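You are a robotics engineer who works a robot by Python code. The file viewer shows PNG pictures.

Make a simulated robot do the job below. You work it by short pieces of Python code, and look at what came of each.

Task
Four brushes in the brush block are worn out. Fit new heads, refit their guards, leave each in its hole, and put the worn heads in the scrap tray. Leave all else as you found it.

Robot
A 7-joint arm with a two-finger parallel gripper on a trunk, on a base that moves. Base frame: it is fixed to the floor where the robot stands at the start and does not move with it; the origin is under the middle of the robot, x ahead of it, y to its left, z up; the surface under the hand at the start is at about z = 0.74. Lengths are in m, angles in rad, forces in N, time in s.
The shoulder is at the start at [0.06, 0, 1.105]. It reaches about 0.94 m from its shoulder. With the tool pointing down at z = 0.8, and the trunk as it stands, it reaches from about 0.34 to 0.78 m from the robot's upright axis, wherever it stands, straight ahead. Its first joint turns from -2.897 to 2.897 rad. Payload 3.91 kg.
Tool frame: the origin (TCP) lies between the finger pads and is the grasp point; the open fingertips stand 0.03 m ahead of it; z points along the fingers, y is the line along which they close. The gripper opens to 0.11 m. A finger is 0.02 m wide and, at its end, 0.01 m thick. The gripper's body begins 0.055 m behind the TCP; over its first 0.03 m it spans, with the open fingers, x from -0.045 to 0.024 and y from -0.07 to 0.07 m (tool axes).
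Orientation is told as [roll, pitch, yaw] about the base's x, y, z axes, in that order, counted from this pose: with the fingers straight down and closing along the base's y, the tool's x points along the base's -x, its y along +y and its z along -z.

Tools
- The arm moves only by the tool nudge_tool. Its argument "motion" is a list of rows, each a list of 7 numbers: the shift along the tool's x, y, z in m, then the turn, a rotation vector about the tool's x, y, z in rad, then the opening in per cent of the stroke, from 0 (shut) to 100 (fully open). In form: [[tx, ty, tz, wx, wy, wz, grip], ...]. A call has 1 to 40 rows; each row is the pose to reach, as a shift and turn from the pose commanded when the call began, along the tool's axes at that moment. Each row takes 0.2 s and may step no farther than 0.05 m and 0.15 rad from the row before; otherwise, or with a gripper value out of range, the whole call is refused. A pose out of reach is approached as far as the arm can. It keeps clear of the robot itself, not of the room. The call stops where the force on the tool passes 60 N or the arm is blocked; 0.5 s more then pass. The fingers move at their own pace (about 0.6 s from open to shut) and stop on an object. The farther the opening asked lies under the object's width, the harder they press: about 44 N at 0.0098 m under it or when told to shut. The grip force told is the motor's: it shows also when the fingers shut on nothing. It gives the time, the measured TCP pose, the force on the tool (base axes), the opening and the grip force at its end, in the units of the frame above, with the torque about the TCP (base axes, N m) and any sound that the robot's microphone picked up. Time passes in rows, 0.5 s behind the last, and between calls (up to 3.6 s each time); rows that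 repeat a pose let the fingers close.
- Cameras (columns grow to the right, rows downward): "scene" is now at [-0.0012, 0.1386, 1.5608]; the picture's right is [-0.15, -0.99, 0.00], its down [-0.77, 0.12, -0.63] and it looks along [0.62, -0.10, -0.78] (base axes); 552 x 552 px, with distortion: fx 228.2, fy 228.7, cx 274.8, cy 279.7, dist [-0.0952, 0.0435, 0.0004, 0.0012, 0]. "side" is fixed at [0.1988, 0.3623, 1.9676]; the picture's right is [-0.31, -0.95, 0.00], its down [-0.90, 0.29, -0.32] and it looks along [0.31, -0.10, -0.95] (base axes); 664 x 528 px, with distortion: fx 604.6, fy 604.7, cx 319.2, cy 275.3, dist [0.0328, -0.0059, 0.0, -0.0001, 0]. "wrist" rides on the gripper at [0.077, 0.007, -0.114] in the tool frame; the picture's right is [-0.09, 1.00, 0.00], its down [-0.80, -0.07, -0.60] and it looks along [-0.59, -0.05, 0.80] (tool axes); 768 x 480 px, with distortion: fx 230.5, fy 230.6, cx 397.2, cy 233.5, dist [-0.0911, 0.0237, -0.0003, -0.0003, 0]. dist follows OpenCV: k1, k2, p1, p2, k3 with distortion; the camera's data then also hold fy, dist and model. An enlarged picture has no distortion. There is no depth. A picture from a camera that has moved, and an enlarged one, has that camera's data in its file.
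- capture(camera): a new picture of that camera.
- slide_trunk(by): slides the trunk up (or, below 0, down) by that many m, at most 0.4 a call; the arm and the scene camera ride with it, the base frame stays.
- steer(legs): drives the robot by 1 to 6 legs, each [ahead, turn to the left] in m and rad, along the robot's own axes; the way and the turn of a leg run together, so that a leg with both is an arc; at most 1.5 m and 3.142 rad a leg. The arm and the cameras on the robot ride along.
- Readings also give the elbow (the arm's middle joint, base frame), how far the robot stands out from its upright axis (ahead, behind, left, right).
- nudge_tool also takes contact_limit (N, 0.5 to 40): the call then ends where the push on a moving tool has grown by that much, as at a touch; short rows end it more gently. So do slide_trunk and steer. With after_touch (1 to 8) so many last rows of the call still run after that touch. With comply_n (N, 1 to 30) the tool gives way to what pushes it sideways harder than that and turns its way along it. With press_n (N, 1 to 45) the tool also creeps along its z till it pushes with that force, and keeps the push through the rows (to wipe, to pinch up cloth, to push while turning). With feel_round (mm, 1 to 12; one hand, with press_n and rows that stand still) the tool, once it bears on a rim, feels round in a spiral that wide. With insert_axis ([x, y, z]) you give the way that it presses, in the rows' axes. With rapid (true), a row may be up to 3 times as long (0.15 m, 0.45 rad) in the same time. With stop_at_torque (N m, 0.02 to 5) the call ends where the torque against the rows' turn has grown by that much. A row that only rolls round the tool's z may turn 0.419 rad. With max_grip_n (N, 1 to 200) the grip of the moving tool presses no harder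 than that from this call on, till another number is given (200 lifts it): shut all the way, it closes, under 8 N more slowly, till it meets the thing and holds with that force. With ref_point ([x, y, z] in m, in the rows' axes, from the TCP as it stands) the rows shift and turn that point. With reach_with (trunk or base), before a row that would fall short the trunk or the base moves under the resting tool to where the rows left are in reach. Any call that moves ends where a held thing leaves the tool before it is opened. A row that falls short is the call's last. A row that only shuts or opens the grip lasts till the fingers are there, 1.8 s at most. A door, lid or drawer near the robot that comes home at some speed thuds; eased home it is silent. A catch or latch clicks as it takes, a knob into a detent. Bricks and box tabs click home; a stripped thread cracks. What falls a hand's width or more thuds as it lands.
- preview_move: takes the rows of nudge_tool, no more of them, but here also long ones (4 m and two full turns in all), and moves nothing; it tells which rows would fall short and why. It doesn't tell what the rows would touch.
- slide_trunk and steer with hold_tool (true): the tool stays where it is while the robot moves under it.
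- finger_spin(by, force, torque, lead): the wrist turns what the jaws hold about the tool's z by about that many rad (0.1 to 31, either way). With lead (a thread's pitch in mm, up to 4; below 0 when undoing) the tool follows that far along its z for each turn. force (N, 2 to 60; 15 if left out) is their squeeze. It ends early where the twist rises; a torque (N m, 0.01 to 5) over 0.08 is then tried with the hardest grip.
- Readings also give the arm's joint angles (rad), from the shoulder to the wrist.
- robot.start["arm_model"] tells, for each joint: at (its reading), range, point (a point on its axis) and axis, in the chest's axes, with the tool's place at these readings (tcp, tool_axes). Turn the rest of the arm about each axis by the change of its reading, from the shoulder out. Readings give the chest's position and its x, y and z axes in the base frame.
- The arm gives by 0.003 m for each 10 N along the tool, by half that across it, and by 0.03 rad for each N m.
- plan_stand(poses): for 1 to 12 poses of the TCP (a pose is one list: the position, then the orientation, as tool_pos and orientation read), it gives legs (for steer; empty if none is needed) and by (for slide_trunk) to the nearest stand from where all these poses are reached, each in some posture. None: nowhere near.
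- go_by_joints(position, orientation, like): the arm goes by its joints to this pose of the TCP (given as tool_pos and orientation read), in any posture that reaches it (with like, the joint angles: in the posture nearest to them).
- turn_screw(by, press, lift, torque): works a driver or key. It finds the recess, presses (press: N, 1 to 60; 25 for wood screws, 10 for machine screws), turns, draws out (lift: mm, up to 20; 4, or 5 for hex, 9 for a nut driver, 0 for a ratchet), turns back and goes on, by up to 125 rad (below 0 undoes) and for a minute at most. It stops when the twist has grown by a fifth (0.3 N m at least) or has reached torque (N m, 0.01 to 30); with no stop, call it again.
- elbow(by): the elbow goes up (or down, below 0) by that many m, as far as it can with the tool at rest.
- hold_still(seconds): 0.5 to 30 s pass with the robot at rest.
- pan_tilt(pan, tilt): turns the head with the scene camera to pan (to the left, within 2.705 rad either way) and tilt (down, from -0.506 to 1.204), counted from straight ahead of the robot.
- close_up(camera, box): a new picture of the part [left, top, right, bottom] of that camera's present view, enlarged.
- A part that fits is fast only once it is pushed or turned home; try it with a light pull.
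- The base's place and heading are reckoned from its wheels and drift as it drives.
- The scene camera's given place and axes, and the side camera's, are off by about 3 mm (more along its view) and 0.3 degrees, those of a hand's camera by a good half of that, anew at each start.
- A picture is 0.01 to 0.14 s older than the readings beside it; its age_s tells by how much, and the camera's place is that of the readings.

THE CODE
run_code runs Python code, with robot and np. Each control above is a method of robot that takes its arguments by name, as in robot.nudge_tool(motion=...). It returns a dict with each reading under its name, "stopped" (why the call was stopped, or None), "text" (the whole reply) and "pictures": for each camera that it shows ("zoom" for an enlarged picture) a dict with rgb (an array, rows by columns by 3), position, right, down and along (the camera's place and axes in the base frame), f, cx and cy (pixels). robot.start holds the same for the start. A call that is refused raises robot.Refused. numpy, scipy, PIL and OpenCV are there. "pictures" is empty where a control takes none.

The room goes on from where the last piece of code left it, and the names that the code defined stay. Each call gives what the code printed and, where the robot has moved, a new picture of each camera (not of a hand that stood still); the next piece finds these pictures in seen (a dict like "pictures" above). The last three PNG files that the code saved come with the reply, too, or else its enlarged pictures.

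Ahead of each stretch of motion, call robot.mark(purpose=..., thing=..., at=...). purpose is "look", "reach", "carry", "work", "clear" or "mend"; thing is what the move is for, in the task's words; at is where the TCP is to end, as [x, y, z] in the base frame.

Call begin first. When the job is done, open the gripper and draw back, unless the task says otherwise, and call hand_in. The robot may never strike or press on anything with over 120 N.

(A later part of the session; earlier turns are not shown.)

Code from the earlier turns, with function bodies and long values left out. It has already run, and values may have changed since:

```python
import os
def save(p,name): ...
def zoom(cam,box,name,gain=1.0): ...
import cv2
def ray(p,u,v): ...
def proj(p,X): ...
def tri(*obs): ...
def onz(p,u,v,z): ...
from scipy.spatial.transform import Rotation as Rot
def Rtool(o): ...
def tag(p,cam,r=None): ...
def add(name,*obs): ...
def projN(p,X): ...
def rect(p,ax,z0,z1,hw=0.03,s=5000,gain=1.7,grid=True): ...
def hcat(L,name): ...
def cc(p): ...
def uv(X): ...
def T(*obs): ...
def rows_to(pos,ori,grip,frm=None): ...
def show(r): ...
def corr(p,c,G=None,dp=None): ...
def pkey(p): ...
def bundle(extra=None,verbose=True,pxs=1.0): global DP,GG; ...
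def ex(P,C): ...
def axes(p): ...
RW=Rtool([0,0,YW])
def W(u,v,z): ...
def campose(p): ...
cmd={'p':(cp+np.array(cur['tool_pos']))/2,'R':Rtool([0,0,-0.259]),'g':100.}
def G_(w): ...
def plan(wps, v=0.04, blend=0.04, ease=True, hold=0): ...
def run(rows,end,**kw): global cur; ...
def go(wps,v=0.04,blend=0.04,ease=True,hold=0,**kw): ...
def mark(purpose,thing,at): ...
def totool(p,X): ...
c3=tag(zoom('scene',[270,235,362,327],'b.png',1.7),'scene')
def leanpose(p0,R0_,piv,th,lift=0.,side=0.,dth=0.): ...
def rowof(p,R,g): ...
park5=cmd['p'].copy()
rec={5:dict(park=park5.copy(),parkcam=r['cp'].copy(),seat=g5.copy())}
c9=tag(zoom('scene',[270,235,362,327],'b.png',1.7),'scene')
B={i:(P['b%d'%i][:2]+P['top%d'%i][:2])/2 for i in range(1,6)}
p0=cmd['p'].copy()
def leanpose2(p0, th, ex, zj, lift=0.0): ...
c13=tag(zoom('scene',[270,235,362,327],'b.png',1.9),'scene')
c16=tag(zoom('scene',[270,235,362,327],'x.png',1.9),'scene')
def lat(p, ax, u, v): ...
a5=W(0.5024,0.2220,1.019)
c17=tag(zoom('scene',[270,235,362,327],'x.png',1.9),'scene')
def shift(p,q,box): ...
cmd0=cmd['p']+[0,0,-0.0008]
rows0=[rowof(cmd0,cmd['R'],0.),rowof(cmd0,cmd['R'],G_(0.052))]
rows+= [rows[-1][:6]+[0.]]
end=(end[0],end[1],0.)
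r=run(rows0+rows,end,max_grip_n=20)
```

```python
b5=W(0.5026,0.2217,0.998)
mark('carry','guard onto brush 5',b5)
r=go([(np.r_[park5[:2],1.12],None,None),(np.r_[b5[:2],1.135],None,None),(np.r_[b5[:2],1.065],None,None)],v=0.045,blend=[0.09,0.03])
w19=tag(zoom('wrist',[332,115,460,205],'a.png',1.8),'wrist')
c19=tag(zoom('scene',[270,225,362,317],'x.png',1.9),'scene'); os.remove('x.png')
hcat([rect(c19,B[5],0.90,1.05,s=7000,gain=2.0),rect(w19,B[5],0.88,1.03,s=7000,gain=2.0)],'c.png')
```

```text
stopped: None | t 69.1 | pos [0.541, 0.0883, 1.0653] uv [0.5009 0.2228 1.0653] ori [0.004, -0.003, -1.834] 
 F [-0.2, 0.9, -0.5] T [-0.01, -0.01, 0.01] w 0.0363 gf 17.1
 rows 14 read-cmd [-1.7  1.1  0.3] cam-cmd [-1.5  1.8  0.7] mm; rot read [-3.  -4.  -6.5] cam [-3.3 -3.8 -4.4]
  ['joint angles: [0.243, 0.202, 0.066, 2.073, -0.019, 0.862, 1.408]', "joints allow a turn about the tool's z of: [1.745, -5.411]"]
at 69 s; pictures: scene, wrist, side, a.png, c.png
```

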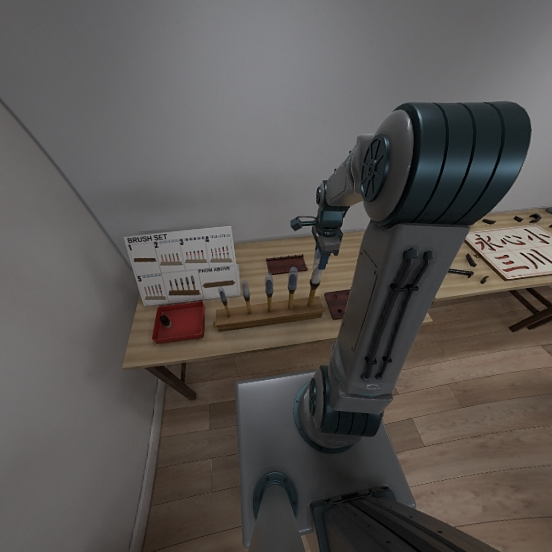

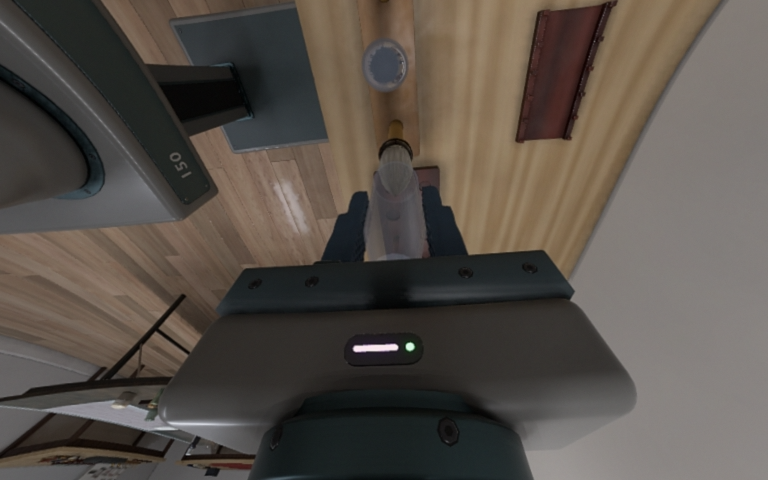

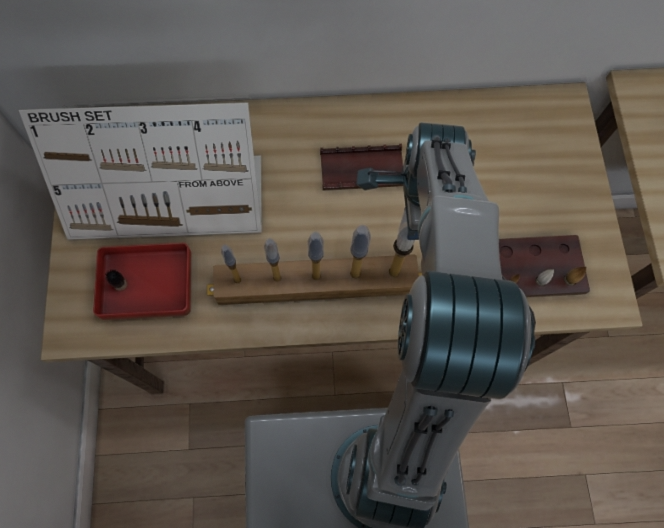

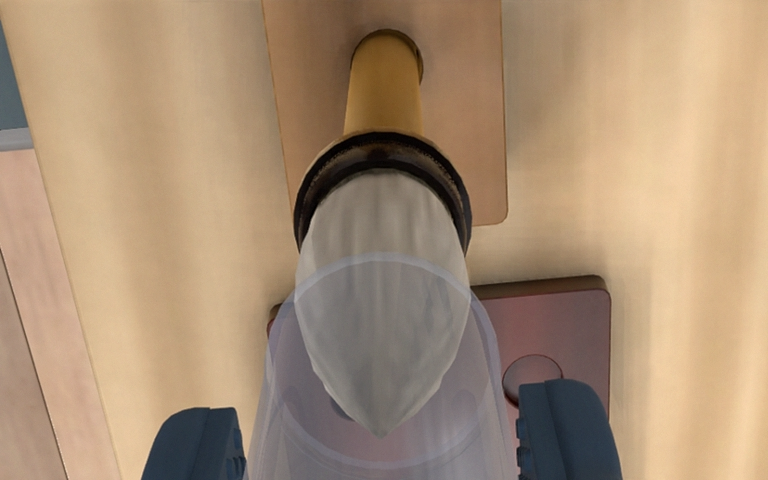

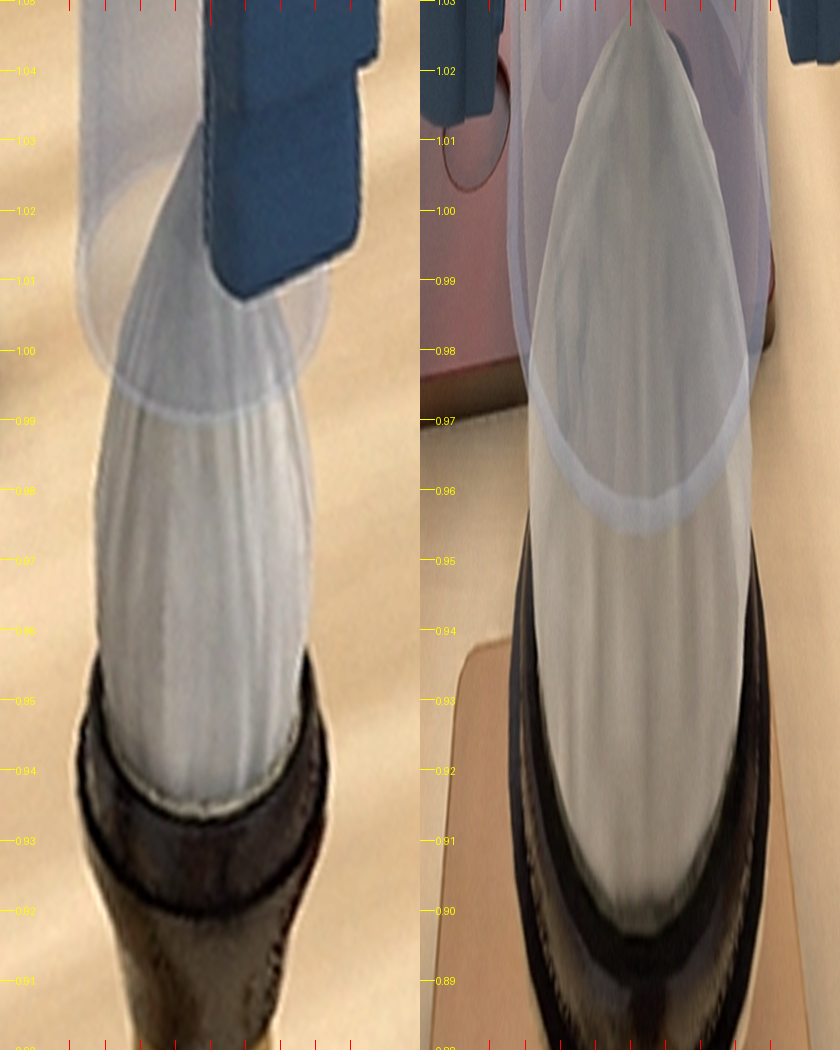

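```python
mark('work','guard onto the ferrule of brush 5',b5)
rows=[rowof(np.r_[b5[:2],z],RW,0.) for z in (1.05,1.035,1.02,1.012,1.008,1.005,1.002,0.999,0.996,0.993)]
r=run(rows,(np.r_[b5[:2],0.993],RW,0.),contact_limit=5)
print(uv(r['cp']))
c20=tag(zoom('scene',[270,235,362,327],'x.png',1.9),'scene'); os.remove('x.png')
hcat([rect(c20,B[5],0.88,1.02,s=7000,gain=2.2),rect(c3,B[5],0.88,1.02,s=7000,gain=2.2)],'c.png')
print('ferrule',shift(c16,c20,(232,312,290,340)),'brush4',shift(c16,c20,(100,315,160,360)))
```

```text
stopped: stopped in row 10: the force on the tool changed by as much as was asked; the commanded pose now lies on the row's line, as far along as the tool got | t 73.0 | pos [0.542, 0.0881, 0.9985] uv [0.5019 0.2228 0.9985] ori [0.004, -0.003, -1.834] 
 F [0.6, -0.1, 1.1] T [0.03, -0.01, 0.0] w 0.0363 gf 17.3
 rows 10 read-cmd [-0.7  1.1  5.5] cam-cmd [0.1 0.5 4.9] mm; rot read [-3.  -4.  -6.5] cam [-3.2 -3.3 -5.5]
  ['joint angles: [0.232, 0.325, 0.052, 2.143, -0.03, 0.672, 1.415]', "joints allow a turn about the tool's z of: [2.618, -5.411]", "stopped in row 10: the force on the tool changed by as much as was asked; the commanded pose now lies on the row's line, as far along as the tool got"]
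[0.5027 0.2222 0.9979]
ferrule (np.float32(0.79), np.float32(-1.92), 0.991) brush4 (np.float32(0.12), np.float32(-1.28), 0.993)
at 73 s; pictures: scene, wrist, side, c.png
```

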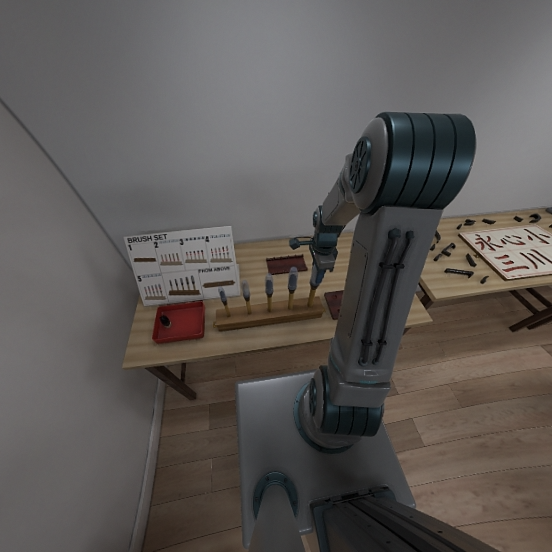

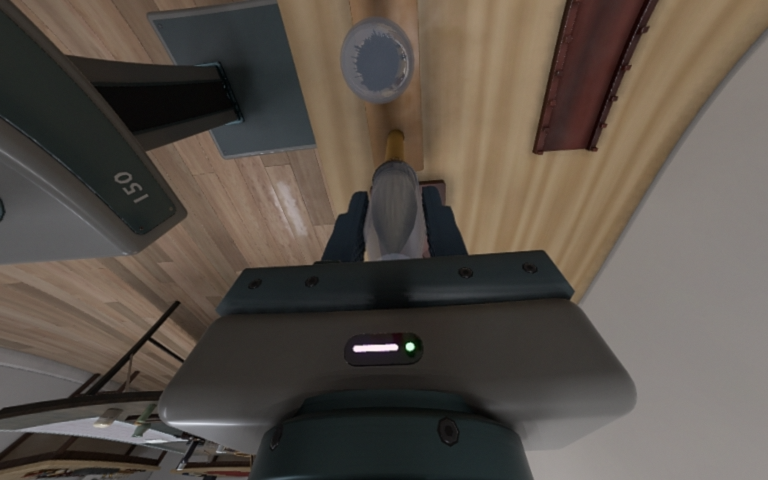

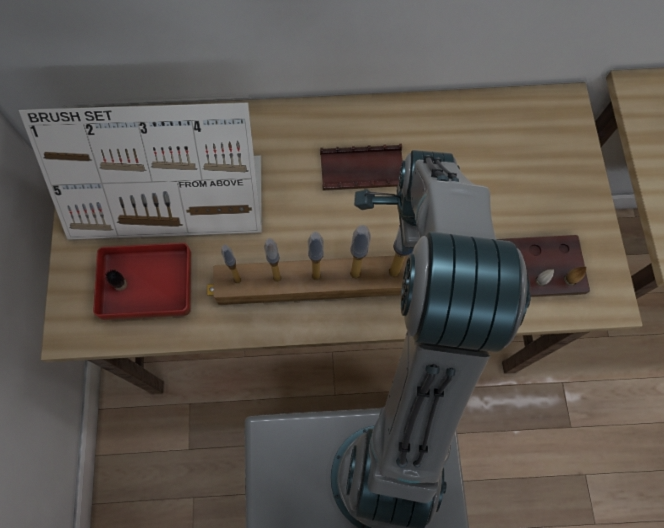

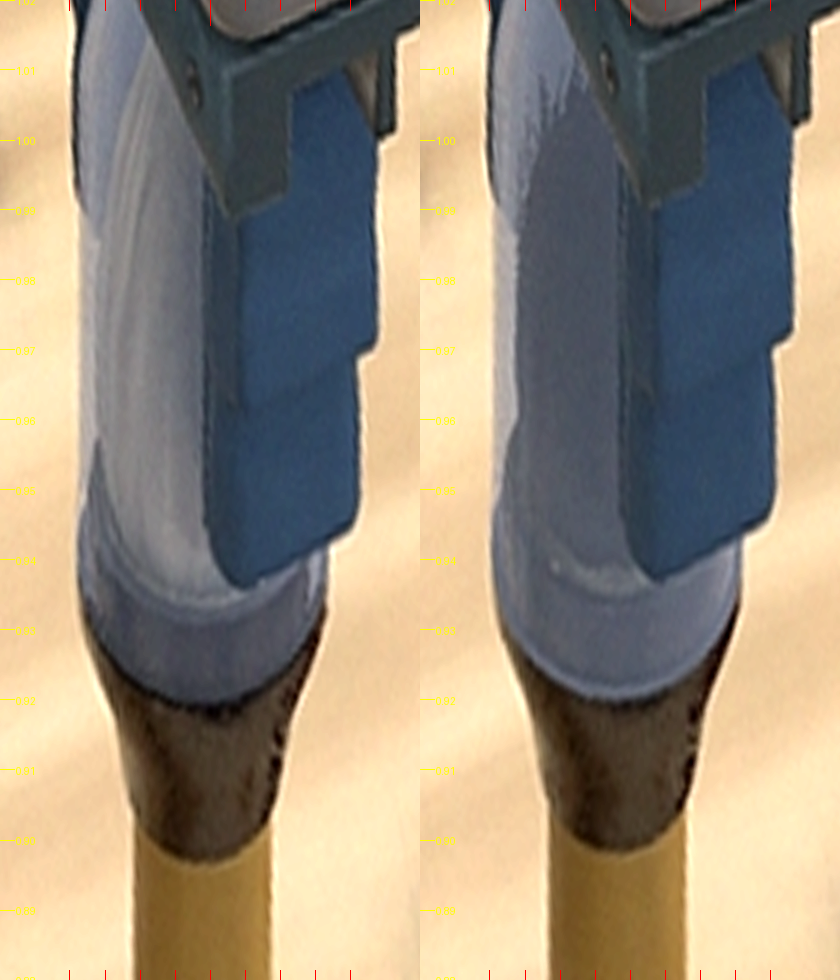

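```python
cmd['p']=np.r_[b5[:2],0.9972]
rows=[rowof(np.r_[b5[:2],z],RW,0.) for z in (0.9955,0.994,0.9925,0.9925,0.9925)]
r=run(rows,(np.r_[b5[:2],0.9925],RW,0.),contact_limit=20)
print(uv(r['cp']))
w21=tag(zoom('wrist',[300,130,500,270],'a.png',1.5),'wrist')
c21=tag(zoom('scene',[270,235,362,327],'x.png',1.9),'scene'); os.remove('x.png')
hcat([rect(c21,B[5],0.88,1.02,s=7000,gain=2.2),rect(c3,B[5],0.88,1.02,s=7000,gain=2.2)],'c.png')
```

```text
stopped: None | t 74.2 | pos [0.5421, 0.0881, 0.9984] uv [0.502  0.2228 0.9984] ori [0.004, -0.003, -1.834] 
 F [-0.6, -0.6, 11.0] T [0.04, 0.1, -0.02] w 0.0363 gf 17.1
 rows 5 read-cmd [-0.6  1.1  5.9] cam-cmd [0.2 0.5 5.3] mm; rot read [-3.  -4.  -6.5] cam [-3.2 -3.5 -5.5]
  ['mean force: [-0.54, -0.25, 10.63]', 'joint angles: [0.23, 0.326, 0.052, 2.142, -0.03, 0.672, 1.415]', "joints allow a turn about the tool's z of: [2.618, -5.411]", 'heard: snap']
[0.5028 0.2222 0.9978]
at 74 s; pictures: scene, wrist, side, a.png, c.png
```

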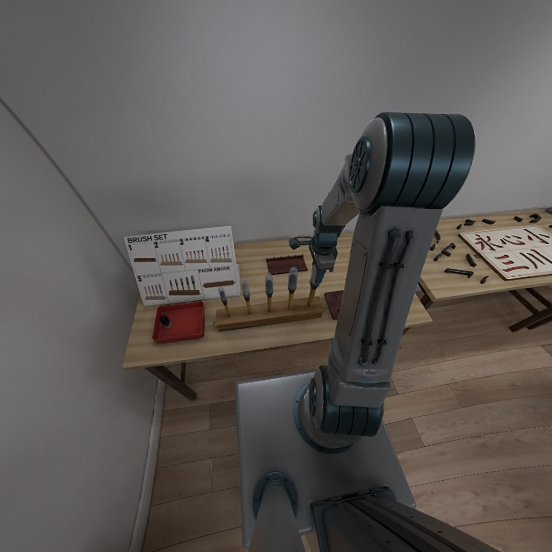

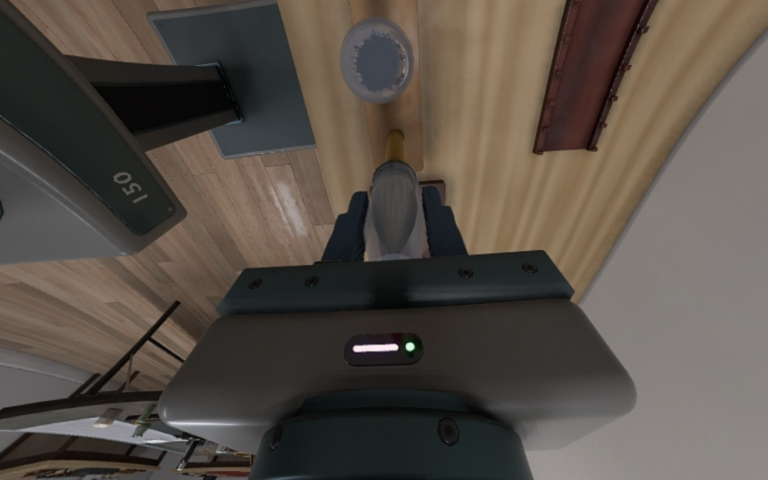

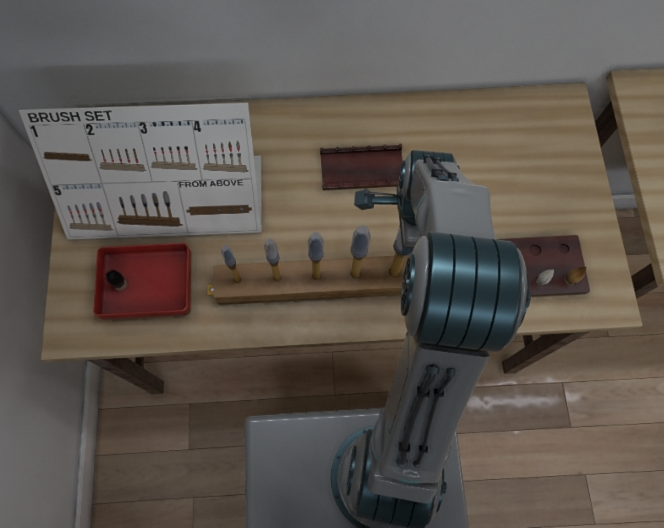

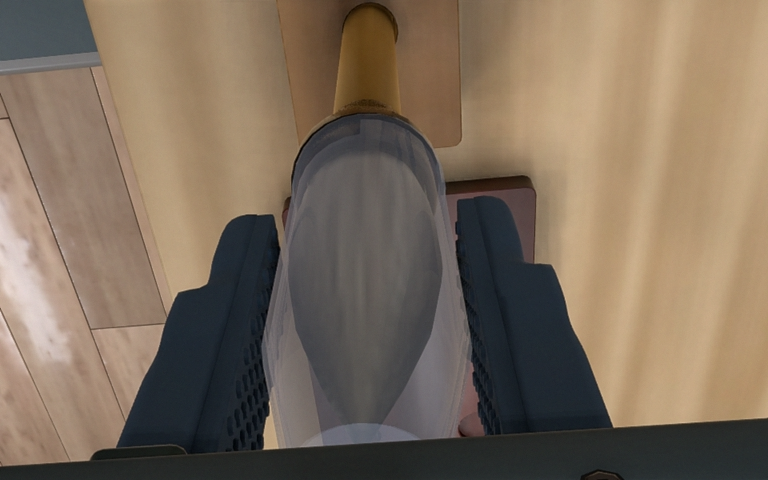

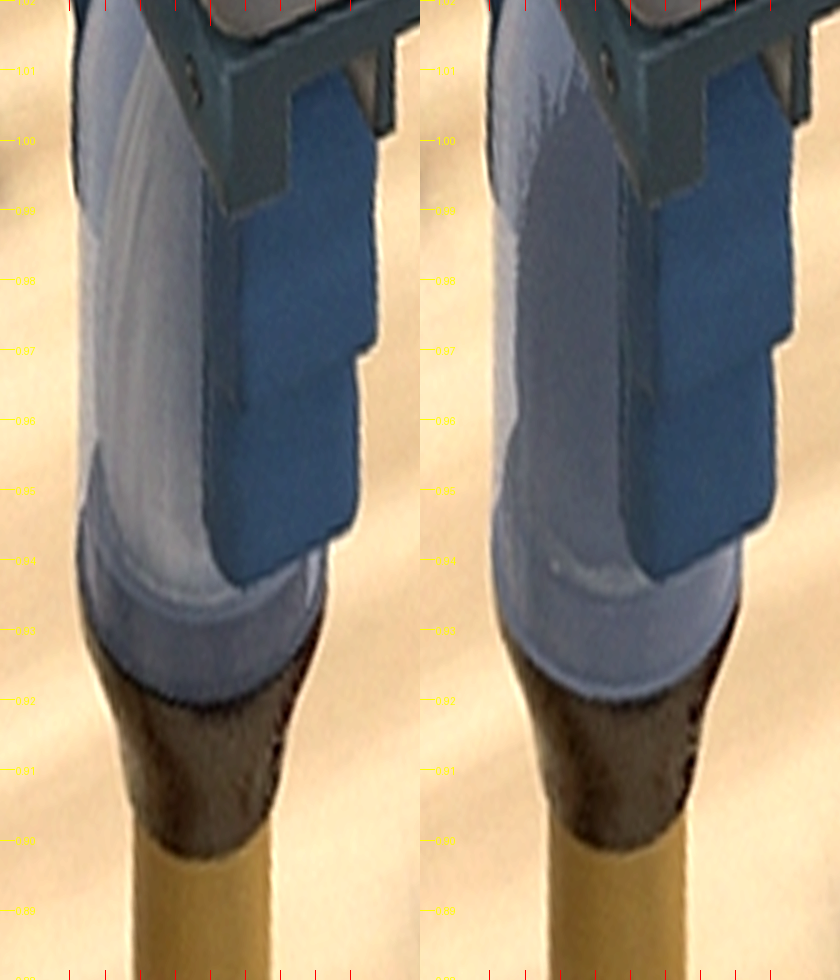

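```python
def heard(r): return [l for l in r['text'].split('\n') if l.startswith('heard')]
def release_rows(z,w):
    p=np.r_[cmd['p'][:2],z]
    rows=[rowof(p,cmd['R'],cmd['g']),rowof(p,cmd['R'],G_(w))]; cmd['g']=G_(w); return rows
def closing(rows,end): return rows+[rows[-1][:6]+[0.]],(end[0],end[1],0.)
g4=W(0.5030,0.3010,0.986)
mark('clear','guard of brush 5',np.r_[b5[:2],1.085])
rows0=release_rows(0.9970,0.054)
rows,end=closing(*plan([(np.r_[b5[:2],1.10],None,None),(np.r_[g4[:2],1.09],None,G_(0.052)),(g4,None,G_(0.048))],v=0.04,blend=[0.025,0.035]))
mark('reach','guard of brush 4',g4)
r=run(rows0+rows,end,max_grip_n=20)
rec[4]=dict(seat=g4.copy())
w22=tag(zoom('wrist',[300,130,500,270],'a.png',1.5),'wrist')
c22=tag(zoom('scene',[250,235,342,327],'b.png',1.9),'scene')
```

```text
stopped: None | t 78.4 | pos [0.5635, 0.1659, 0.9863] uv [0.5029 0.3035 0.9863] ori [0.001, 0.002, -1.832] 
 F [0.1, 0.7, 0.5] T [0.02, 0.01, 0.0] w 0.0324 gf 17.6
 rows 12 read-cmd [-0.1  2.5  0.3] cam-cmd [-0.4  1.1  0.2] mm; rot read [ 2.  -1.  -4.5] cam [ 1.3  2.1 -1.4]
  ['joint angles: [0.072, 0.337, 0.094, 2.169, -0.051, 0.637, 1.632]', "joints allow a turn about the tool's z of: [2.443, -5.585]"]
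at 78 s; pictures: scene, wrist, side, a.png, b.png
```

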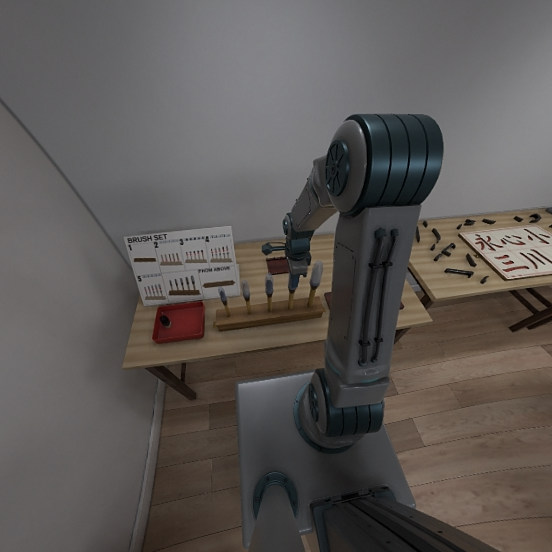

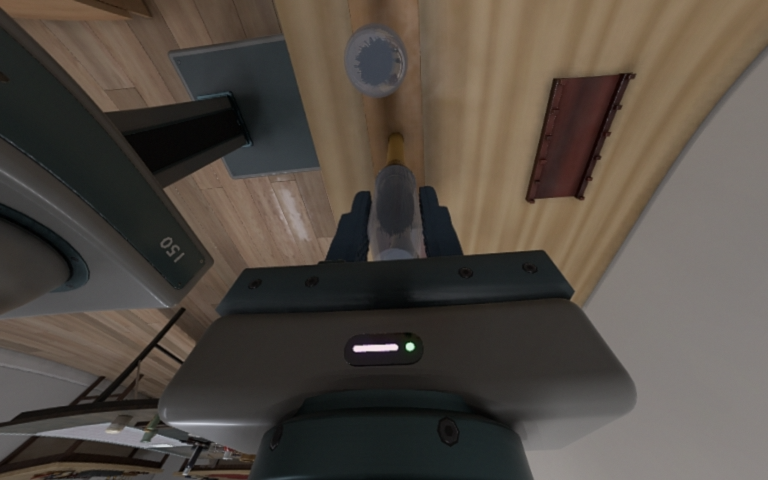

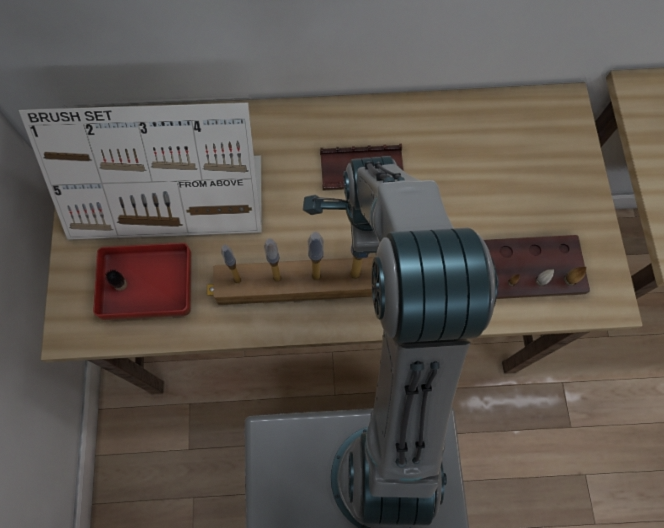

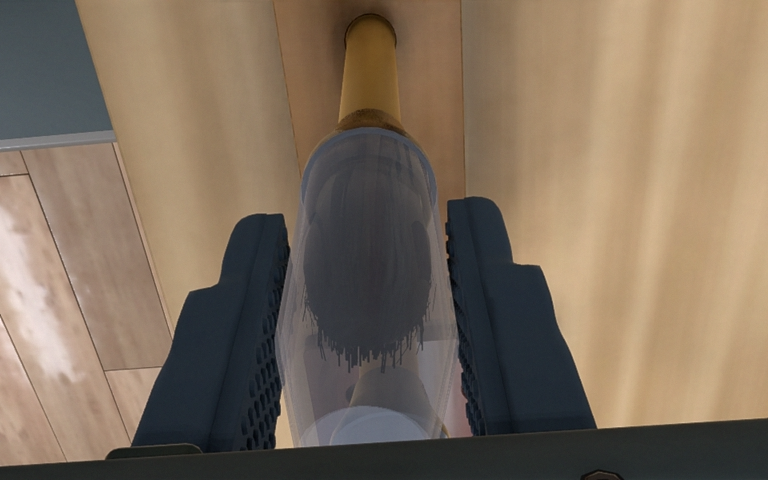

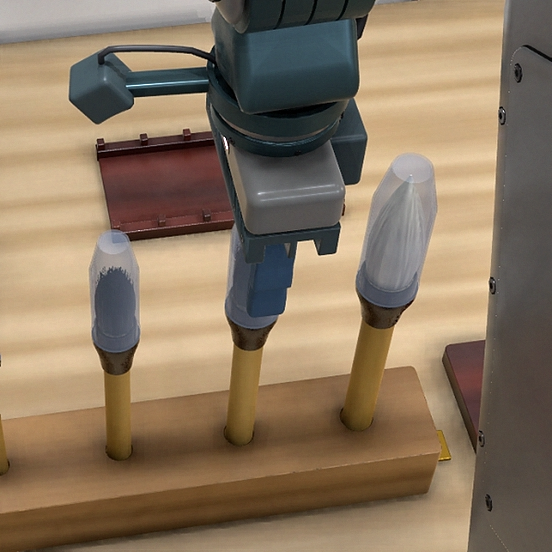

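```python
def bindpull(seq,zj,thing,limit=20):
    global p0
    rows=[rowof(*leanpose2(p0,th,e,zj,l),0.) for th,e,l in seq]; end=(*leanpose2(p0,*seq[-1][:2],zj,seq[-1][2]),0.)
    mark('work',thing,end[0])
    r=run(rows,end,contact_limit=limit) if limit else run(rows,end)
    print(uv(r['cp']),uv(Rot.from_matrix(r['cR']@RW.T).as_rotvec()))
    return r
p0=cmd['p'].copy()
GSEQ=[(0.016,0,0),(0.033,0,0),(0.047,0,0),(0.056,0.003,0),(0.062,0.006,0),(0.064,0.008,0.002),(0.064,0.008,0.005),(0.062,0.006,0.009)]
r=bindpull(GSEQ,0.937,'guard of brush 4 (lean the brush so it binds, pull off)')
w23=tag(zoom('wrist',[300,130,500,270],'a.png',1.5),'wrist')
c23=tag(zoom('scene',[250,235,342,327],'b.png',1.9),'scene')
```

```text
stopped: None | t 80.5 | pos [0.576, 0.1617, 0.9954] uv [0.5161 0.3026 0.9954] ori [-0.074, 0.004, -1.829] 
 F [-2.4, 1.4, -1.2] T [0.02, 0.09, 0.0] w 0.0324 gf 17.4
 rows 8 read-cmd [-0.9  1.6  0.8] cam-cmd [-2.  -0.3  1.3] mm; rot read [ 4.   6.  -1.5] cam [ 2.3  5.8 -1.3]
  ['joint angles: [0.073, 0.377, 0.094, 2.072, -0.042, 0.768, 1.62]', "joints allow a turn about the tool's z of: [2.443, -5.585]", 'heard: pop']
[0.5149 0.3007 0.9958] [ 0.0024  0.0738 -0.0012]
at 81 s; pictures: scene, wrist, side, a.png, b.png
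```

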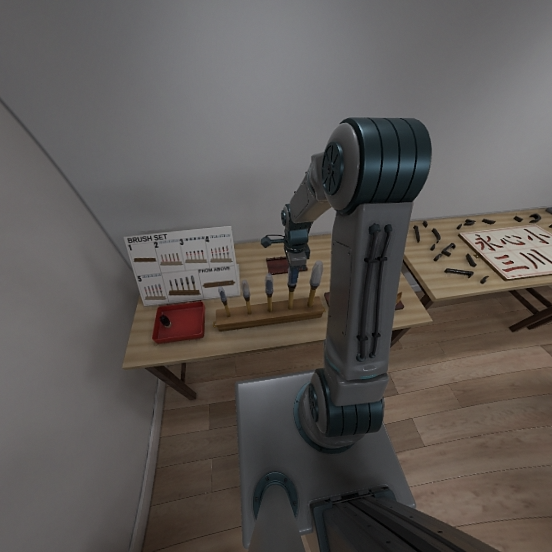

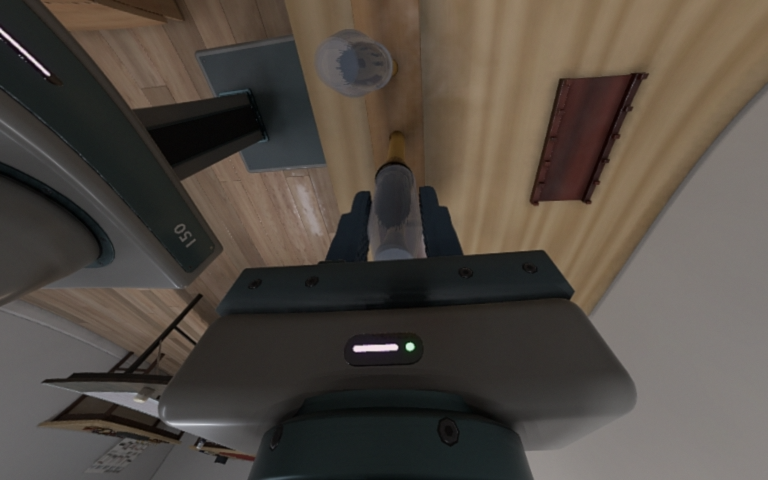

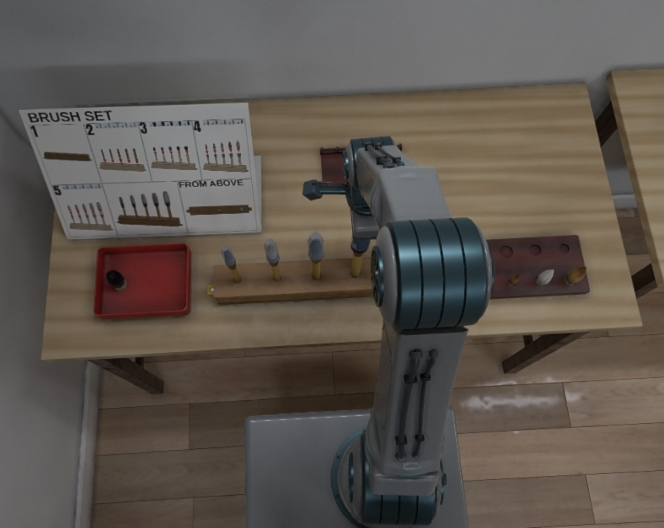

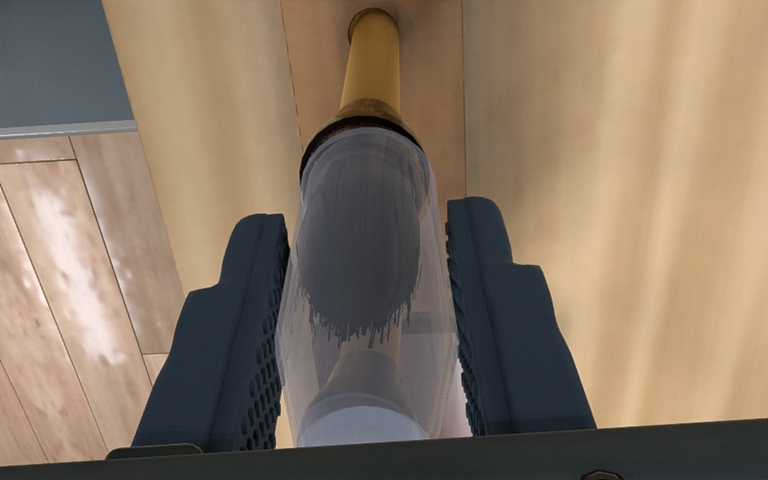

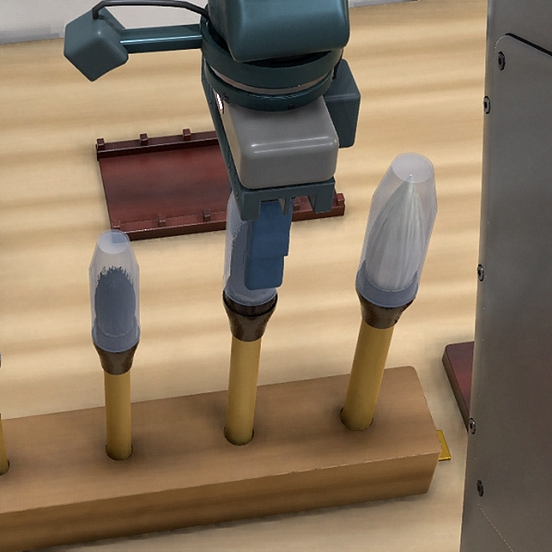

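```python
def unlean_rows(seq,zj):
    rows=[rowof(*leanpose2(p0,th,e,zj,l),0.) for th,e,l in seq]
    return rows
def plan_from(pre_rows,pre_end,wps,**kw):
    # rows that go on from pre_end, told in the frame of the present command
    sv=dict(cmd); cmd['p'],cmd['R']=pre_end
    rows,end=plan(wps,**kw); Rm=cmd['R']; pm=cmd['p']; cmd.update(sv)
    out=[rowof(pm+Rm@np.array(q[:3]),Rm@Rot.from_rotvec(q[3:6]).as_matrix(),q[6]) for q in rows]
    return pre_rows+out,end
def park_guard(i,pk,zj,ztop):
    useq=[(0.050,0.002,0.013),(0.032,0,0.019),(0.013,0,0.027),(0.0,0,0.038)]
    rows,end=plan_from(unlean_rows(useq,zj),leanpose2(p0,0,0,zj,0.038),[(np.r_[p0[:2],ztop+0.012],None,None),(np.r_[pk[:2],ztop],None,None),(pk+[0,0,0.010],None,None)],v=0.045,blend=[0.025,0.09])
    mark('carry','guard of brush %d (stand it on the table)'%i,pk)
    r=run(rows,end)
    r=go([(pk+[0,0,-0.006],None,None)],v=0.003,ease=False,contact_limit=2)
    z=(r['cp'][2]+r['tool_pos'][2])/2-0.0005
    cmd['p']=np.r_[pk[:2],z]; rec[i]['park']=cmd['p'].copy(); print('touch z',z)
    return r
r=park_guard(4,W(0.65,0.301,0.793),0.937,1.085)
w24=tag(zoom('wrist',[300,130,500,270],'a.png',1.5),'wrist')
c24=tag(zoom('scene',[250,235,342,327],'b.png',1.9),'scene')
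```

```text
stopped: None | t 84.3 | pos [0.7048, 0.1277, 0.8034] uv [0.6493 0.3025 0.8034] ori [-0.002, 0.001, -1.828] 
 F [0.2, -0.2, 1.0] T [0.0, 0.01, 0.01] w 0.0324 gf 17.6
 rows 17 read-cmd [-0.7  1.5  0.4] cam-cmd [-1.6  1.5 -0.8] mm; rot read [ 1.   2.  -0.5] cam [ 1.3  2.1 -0.7]
  ['joint angles: [0.033, 0.969, 0.058, 1.634, -0.087, 0.543, 1.646]', "joints allow a turn about the tool's z of: [2.269, -5.411]"]
stopped: stopped in row 6: the force on the tool changed by as much as was asked; the commanded pose now lies on the row's line, as far along as the tool got | t 86.0 | pos [0.7057, 0.1278, 0.7939] uv [0.6501 0.3028 0.7939] ori [-0.002, 0.001, -1.828] 
 F [0.0, 0.5, 1.3] T [-0.01, 0.05, 0.0] w 0.0324 gf 17.3
 rows 6 read-cmd [0.1 1.8 6.9] cam-cmd [-0.7  0.6  6.9] mm; rot read [ 1.   2.  -0.5] cam [ 1.9  2.  -1.8]
  ['joint angles: [0.04, 0.988, 0.066, 1.627, -0.105, 0.531, 1.66]', "joints allow a turn about the tool's z of: [2.269, -5.411]", "stopped in row 6: the force on the tool changed by as much as was asked; the commanded pose now lies on the row's line, as far along as the tool got"]
touch z 0.7933827431917471
at 86 s; pictures: scene, wrist, side, a.png, b.png
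```

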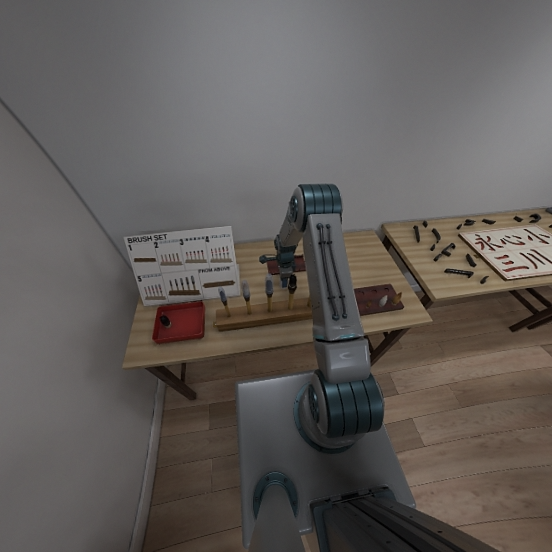

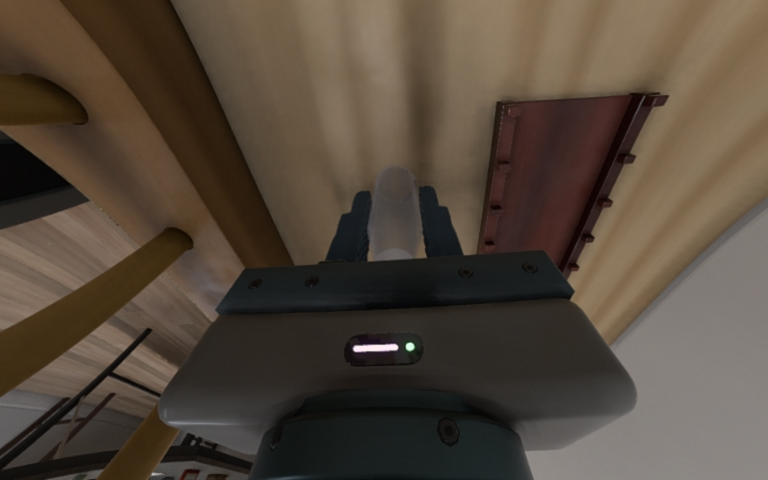

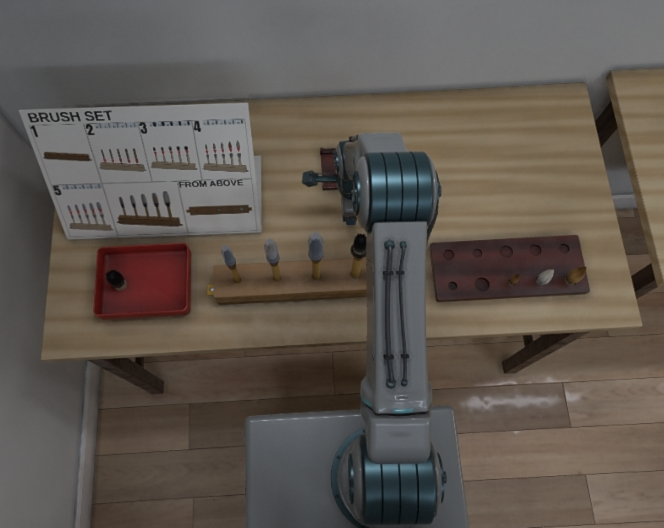

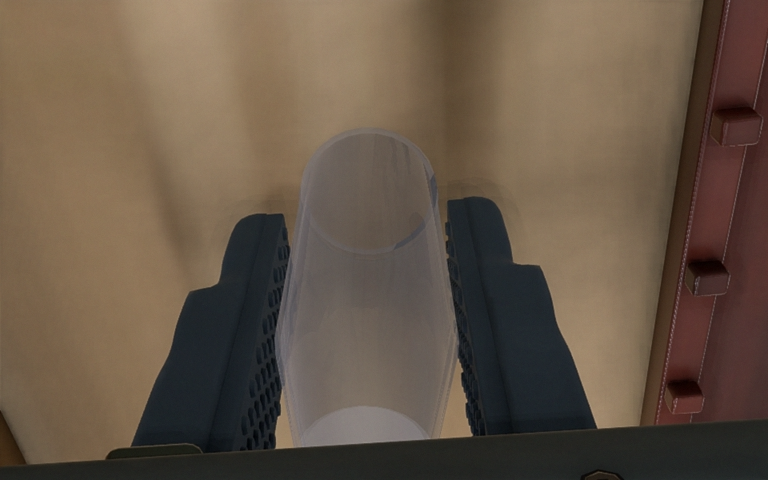

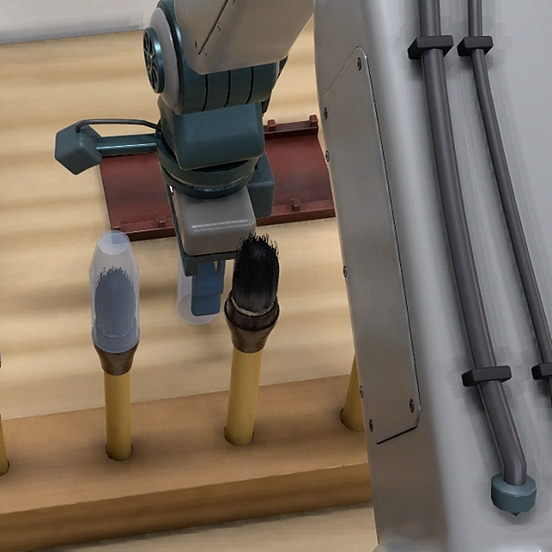

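```python
def to_worn(i,hp,wguard,whead,ztop):
    pk=rec[i]['park']
    mark('clear','guard of brush %d'%i,pk+[0,0,0.09])
    rows0=[rowof(cmd['p'],cmd['R'],G_(wguard))]; cmd['g']=G_(wguard)
    rows,end=closing(*plan([(np.r_[pk[:2],ztop],None,None),(np.r_[hp[:2],ztop+0.005],None,G_(whead+0.004)),(hp,None,G_(whead))],v=0.045,blend=[0.08,0.03]))
    mark('reach','worn head of brush %d'%i,hp)
    return run(rows0+rows,end,max_grip_n=40)
h4=W(0.5030,0.3010,0.977)
r=to_worn(4,h4,0.050,0.043,1.065)
w25=tag(zoom('wrist',[300,130,500,270],'a.png',1.8),'wrist')
p0=cmd['p'].copy()
HSEQ=[(0.016,0,0),(0.033,0,0),(0.046,0.004,0),(0.053,0.015,0),(0.057,0.027,0),(0.058,0.033,0.001),(0.058,0.033,0.0035),(0.058,0.033,0.006),(0.058,0.033,0.008)]
if 0.02<r['gripper_width']<0.028:
    r=bindpull(HSEQ,0.9365,'worn head of brush 4 (lean the brush so it binds, pull out)',30)
w26=tag(zoom('wrist',[300,130,500,270],'b.png',1.8),'wrist')
c26=tag(zoom('scene',[250,235,342,327],'c.png',1.9),'scene')
```

```text
stopped: None | t 90.2 | pos [0.5619, 0.1647, 0.9767] uv [0.5017 0.302  0.9767] ori [-0.002, 0.003, -1.828] 
 F [0.0, 0.4, -0.3] T [0.01, 0.0, 0.01] w 0.0227 gf 44.1
 rows 15 read-cmd [-1.3  1.  -0.3] cam-cmd [-1.   1.9 -0.7] mm; rot read [ 3.   2.  -0.5] cam [ 4.8  1.3 -0.1]
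  ['joint angles: [0.056, 0.356, 0.077, 2.178, -0.042, 0.609, 1.621]', "joints allow a turn about the tool's z of: [2.443, -5.585]"]
stopped: None | t 92.3 | pos [0.5761, 0.1616, 0.9846] uv [0.5162 0.3026 0.9846] ori [-0.094, 0.004, -1.829] 
 F [-2.9, 1.6, -2.4] T [0.04, 0.1, -0.03] w 0.0227 gf 44.0
 rows 9 read-cmd [-0.3  1.6  0.1] cam-cmd [-2.7  1.  -0.5] mm; rot read [ 4.   3.  -1.5] cam [ 3.3  6.  -2.6]
  ['joint angles: [0.079, 0.408, 0.101, 2.066, -0.049, 0.764, 1.625]', "joints allow a turn about the tool's z of: [2.443, -5.585]"]
[0.5138 0.302  0.9841] [ 0.0034  0.097  -0.0025]
at 92 s; pictures: scene, wrist, side, a.png, b.png, c.png
```

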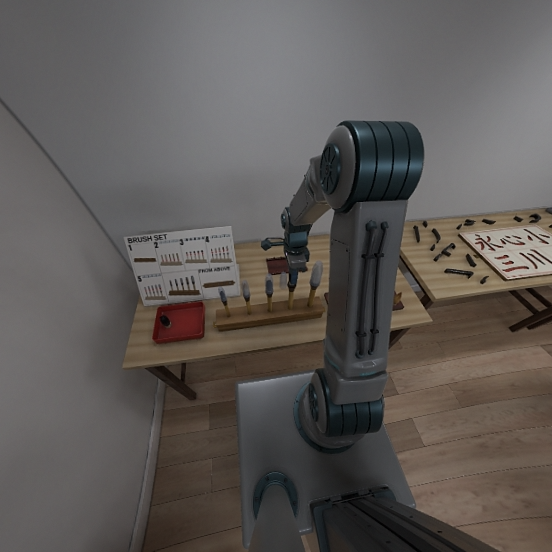

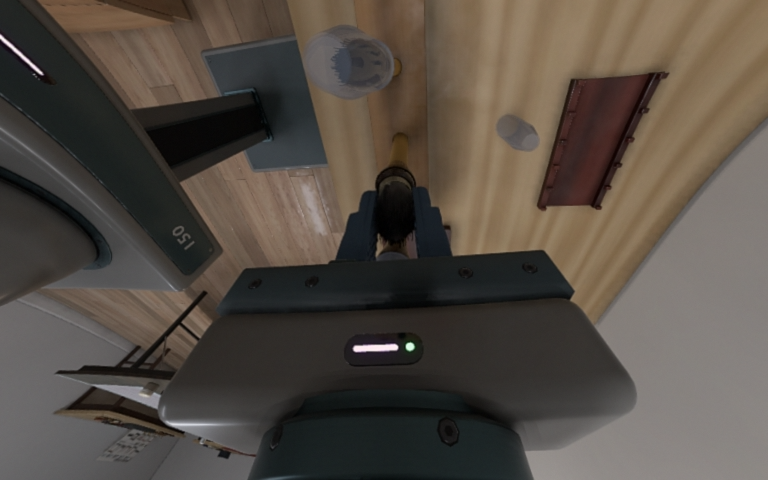

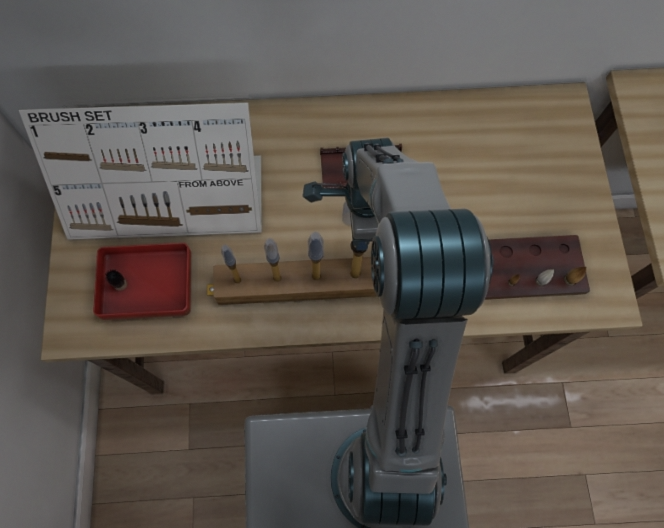

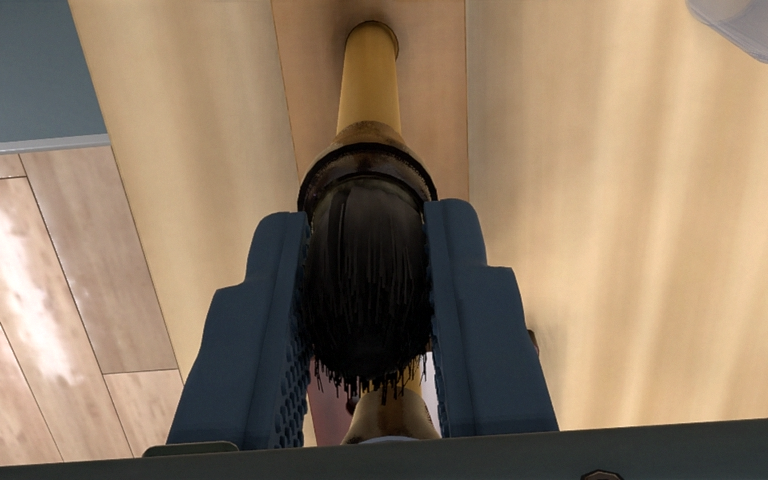

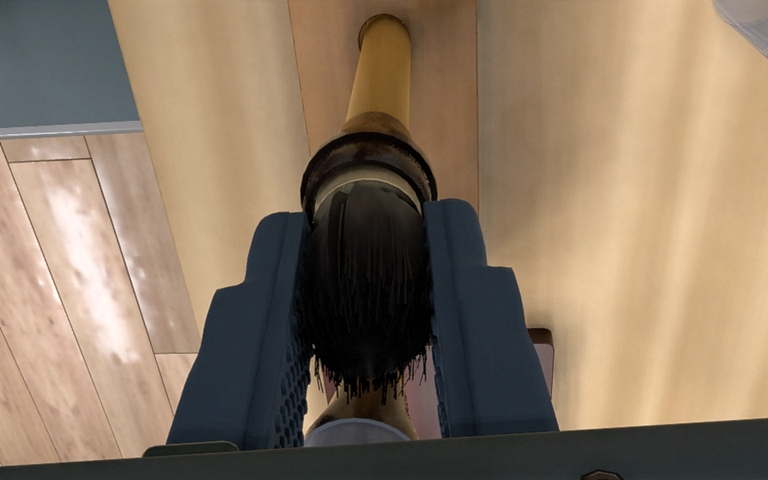

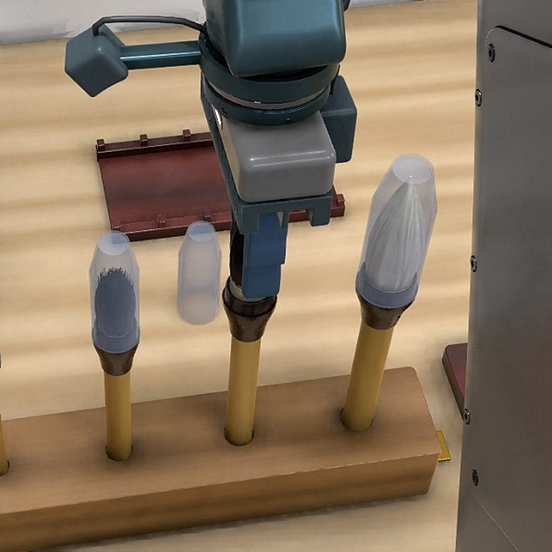

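```python
def to_tray(i,tp,zj,mids):
    useq=[(0.042,0.015,0.0085),(0.022,0.004,0.009),(0.006,0.0,0.010),(0.0,0.0,0.014),(0,0,0.026)]
    wps=mids+[(tp+[0,0,0.010],None,None)]
    rows,end=plan_from(unlean_rows(useq,zj),leanpose2(p0,0,0,zj,0.026),wps,v=0.048,blend=[0.03]+[0.12]*(len(wps)-2))
    mark('carry','worn head of brush %d to the scrap tray'%i,tp)
    r=run(rows,end)
    r=go([(tp+[0,0,-0.006],None,None)],v=0.003,ease=False,contact_limit=2)
    z=(r['cp'][2]+r['tool_pos'][2])/2-0.0007
    cmd['p']=np.r_[tp[:2],z]; print('touch z',z)
    return r
r=to_tray(4,W(0.522,0.752,0.7915),0.9365,[(W(0.503,0.301,1.088),None,None),(W(0.507,0.52,1.07),None,None),(W(0.522,0.752,1.02),None,None)])
sG=tag(zoom('side',[315,215,425,302],'a.png',2.0),'side')
```

```text
stopped: None | t 97.2 | pos [0.6948, 0.5954, 0.8016] uv [0.5209 0.7523 0.8016] ori [-0.002, 0.001, -1.829] 
 F [0.4, -0.5, -1.0] T [0.0, 0.0, 0.02] w 0.0227 gf 43.6
 rows 22 read-cmd [-1.1  0.3  0.1] cam-cmd [-1.3  0.8  0.9] mm; rot read [ 1.   2.  -1.5] cam [-0.8  3.1 -3.5]
  ['joint angles: [-0.712, 1.112, 0.197, 1.309, -0.264, 0.747, 2.566]', "joints allow a turn about the tool's z of: [1.222, -5.934]", 'heard: pop']
stopped: stopped in row 5: the force on the tool changed by as much as was asked; the commanded pose now lies on the row's line, as far along as the tool got | t 98.7 | pos [0.6961, 0.5964, 0.792] uv [0.5219 0.7536 0.792 ] ori [-0.002, -0.001, -1.829] 
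 F [-1.3, 0.1, 1.4] T [0.01, -0.02, 0.01] w 0.0227 gf 44.0
 rows 6 read-cmd [-0.1  1.6  6.5] cam-cmd [-1.1  1.6  7.2] mm; rot read [-1.   2.  -1.5] cam [-0.7 -0.  -2.6]
  ['joint angles: [-0.716, 1.131, 0.192, 1.297, -0.26, 0.738, 2.566]', "joints allow a turn about the tool's z of: [1.222, -5.934]", "stopped in row 5: the force on the tool changed by as much as was asked; the commanded pose now lies on the row's line, as far along as the tool got"]
touch z 0.7916285204925154
at 99 s; pictures: scene, wrist, side, a.png
```

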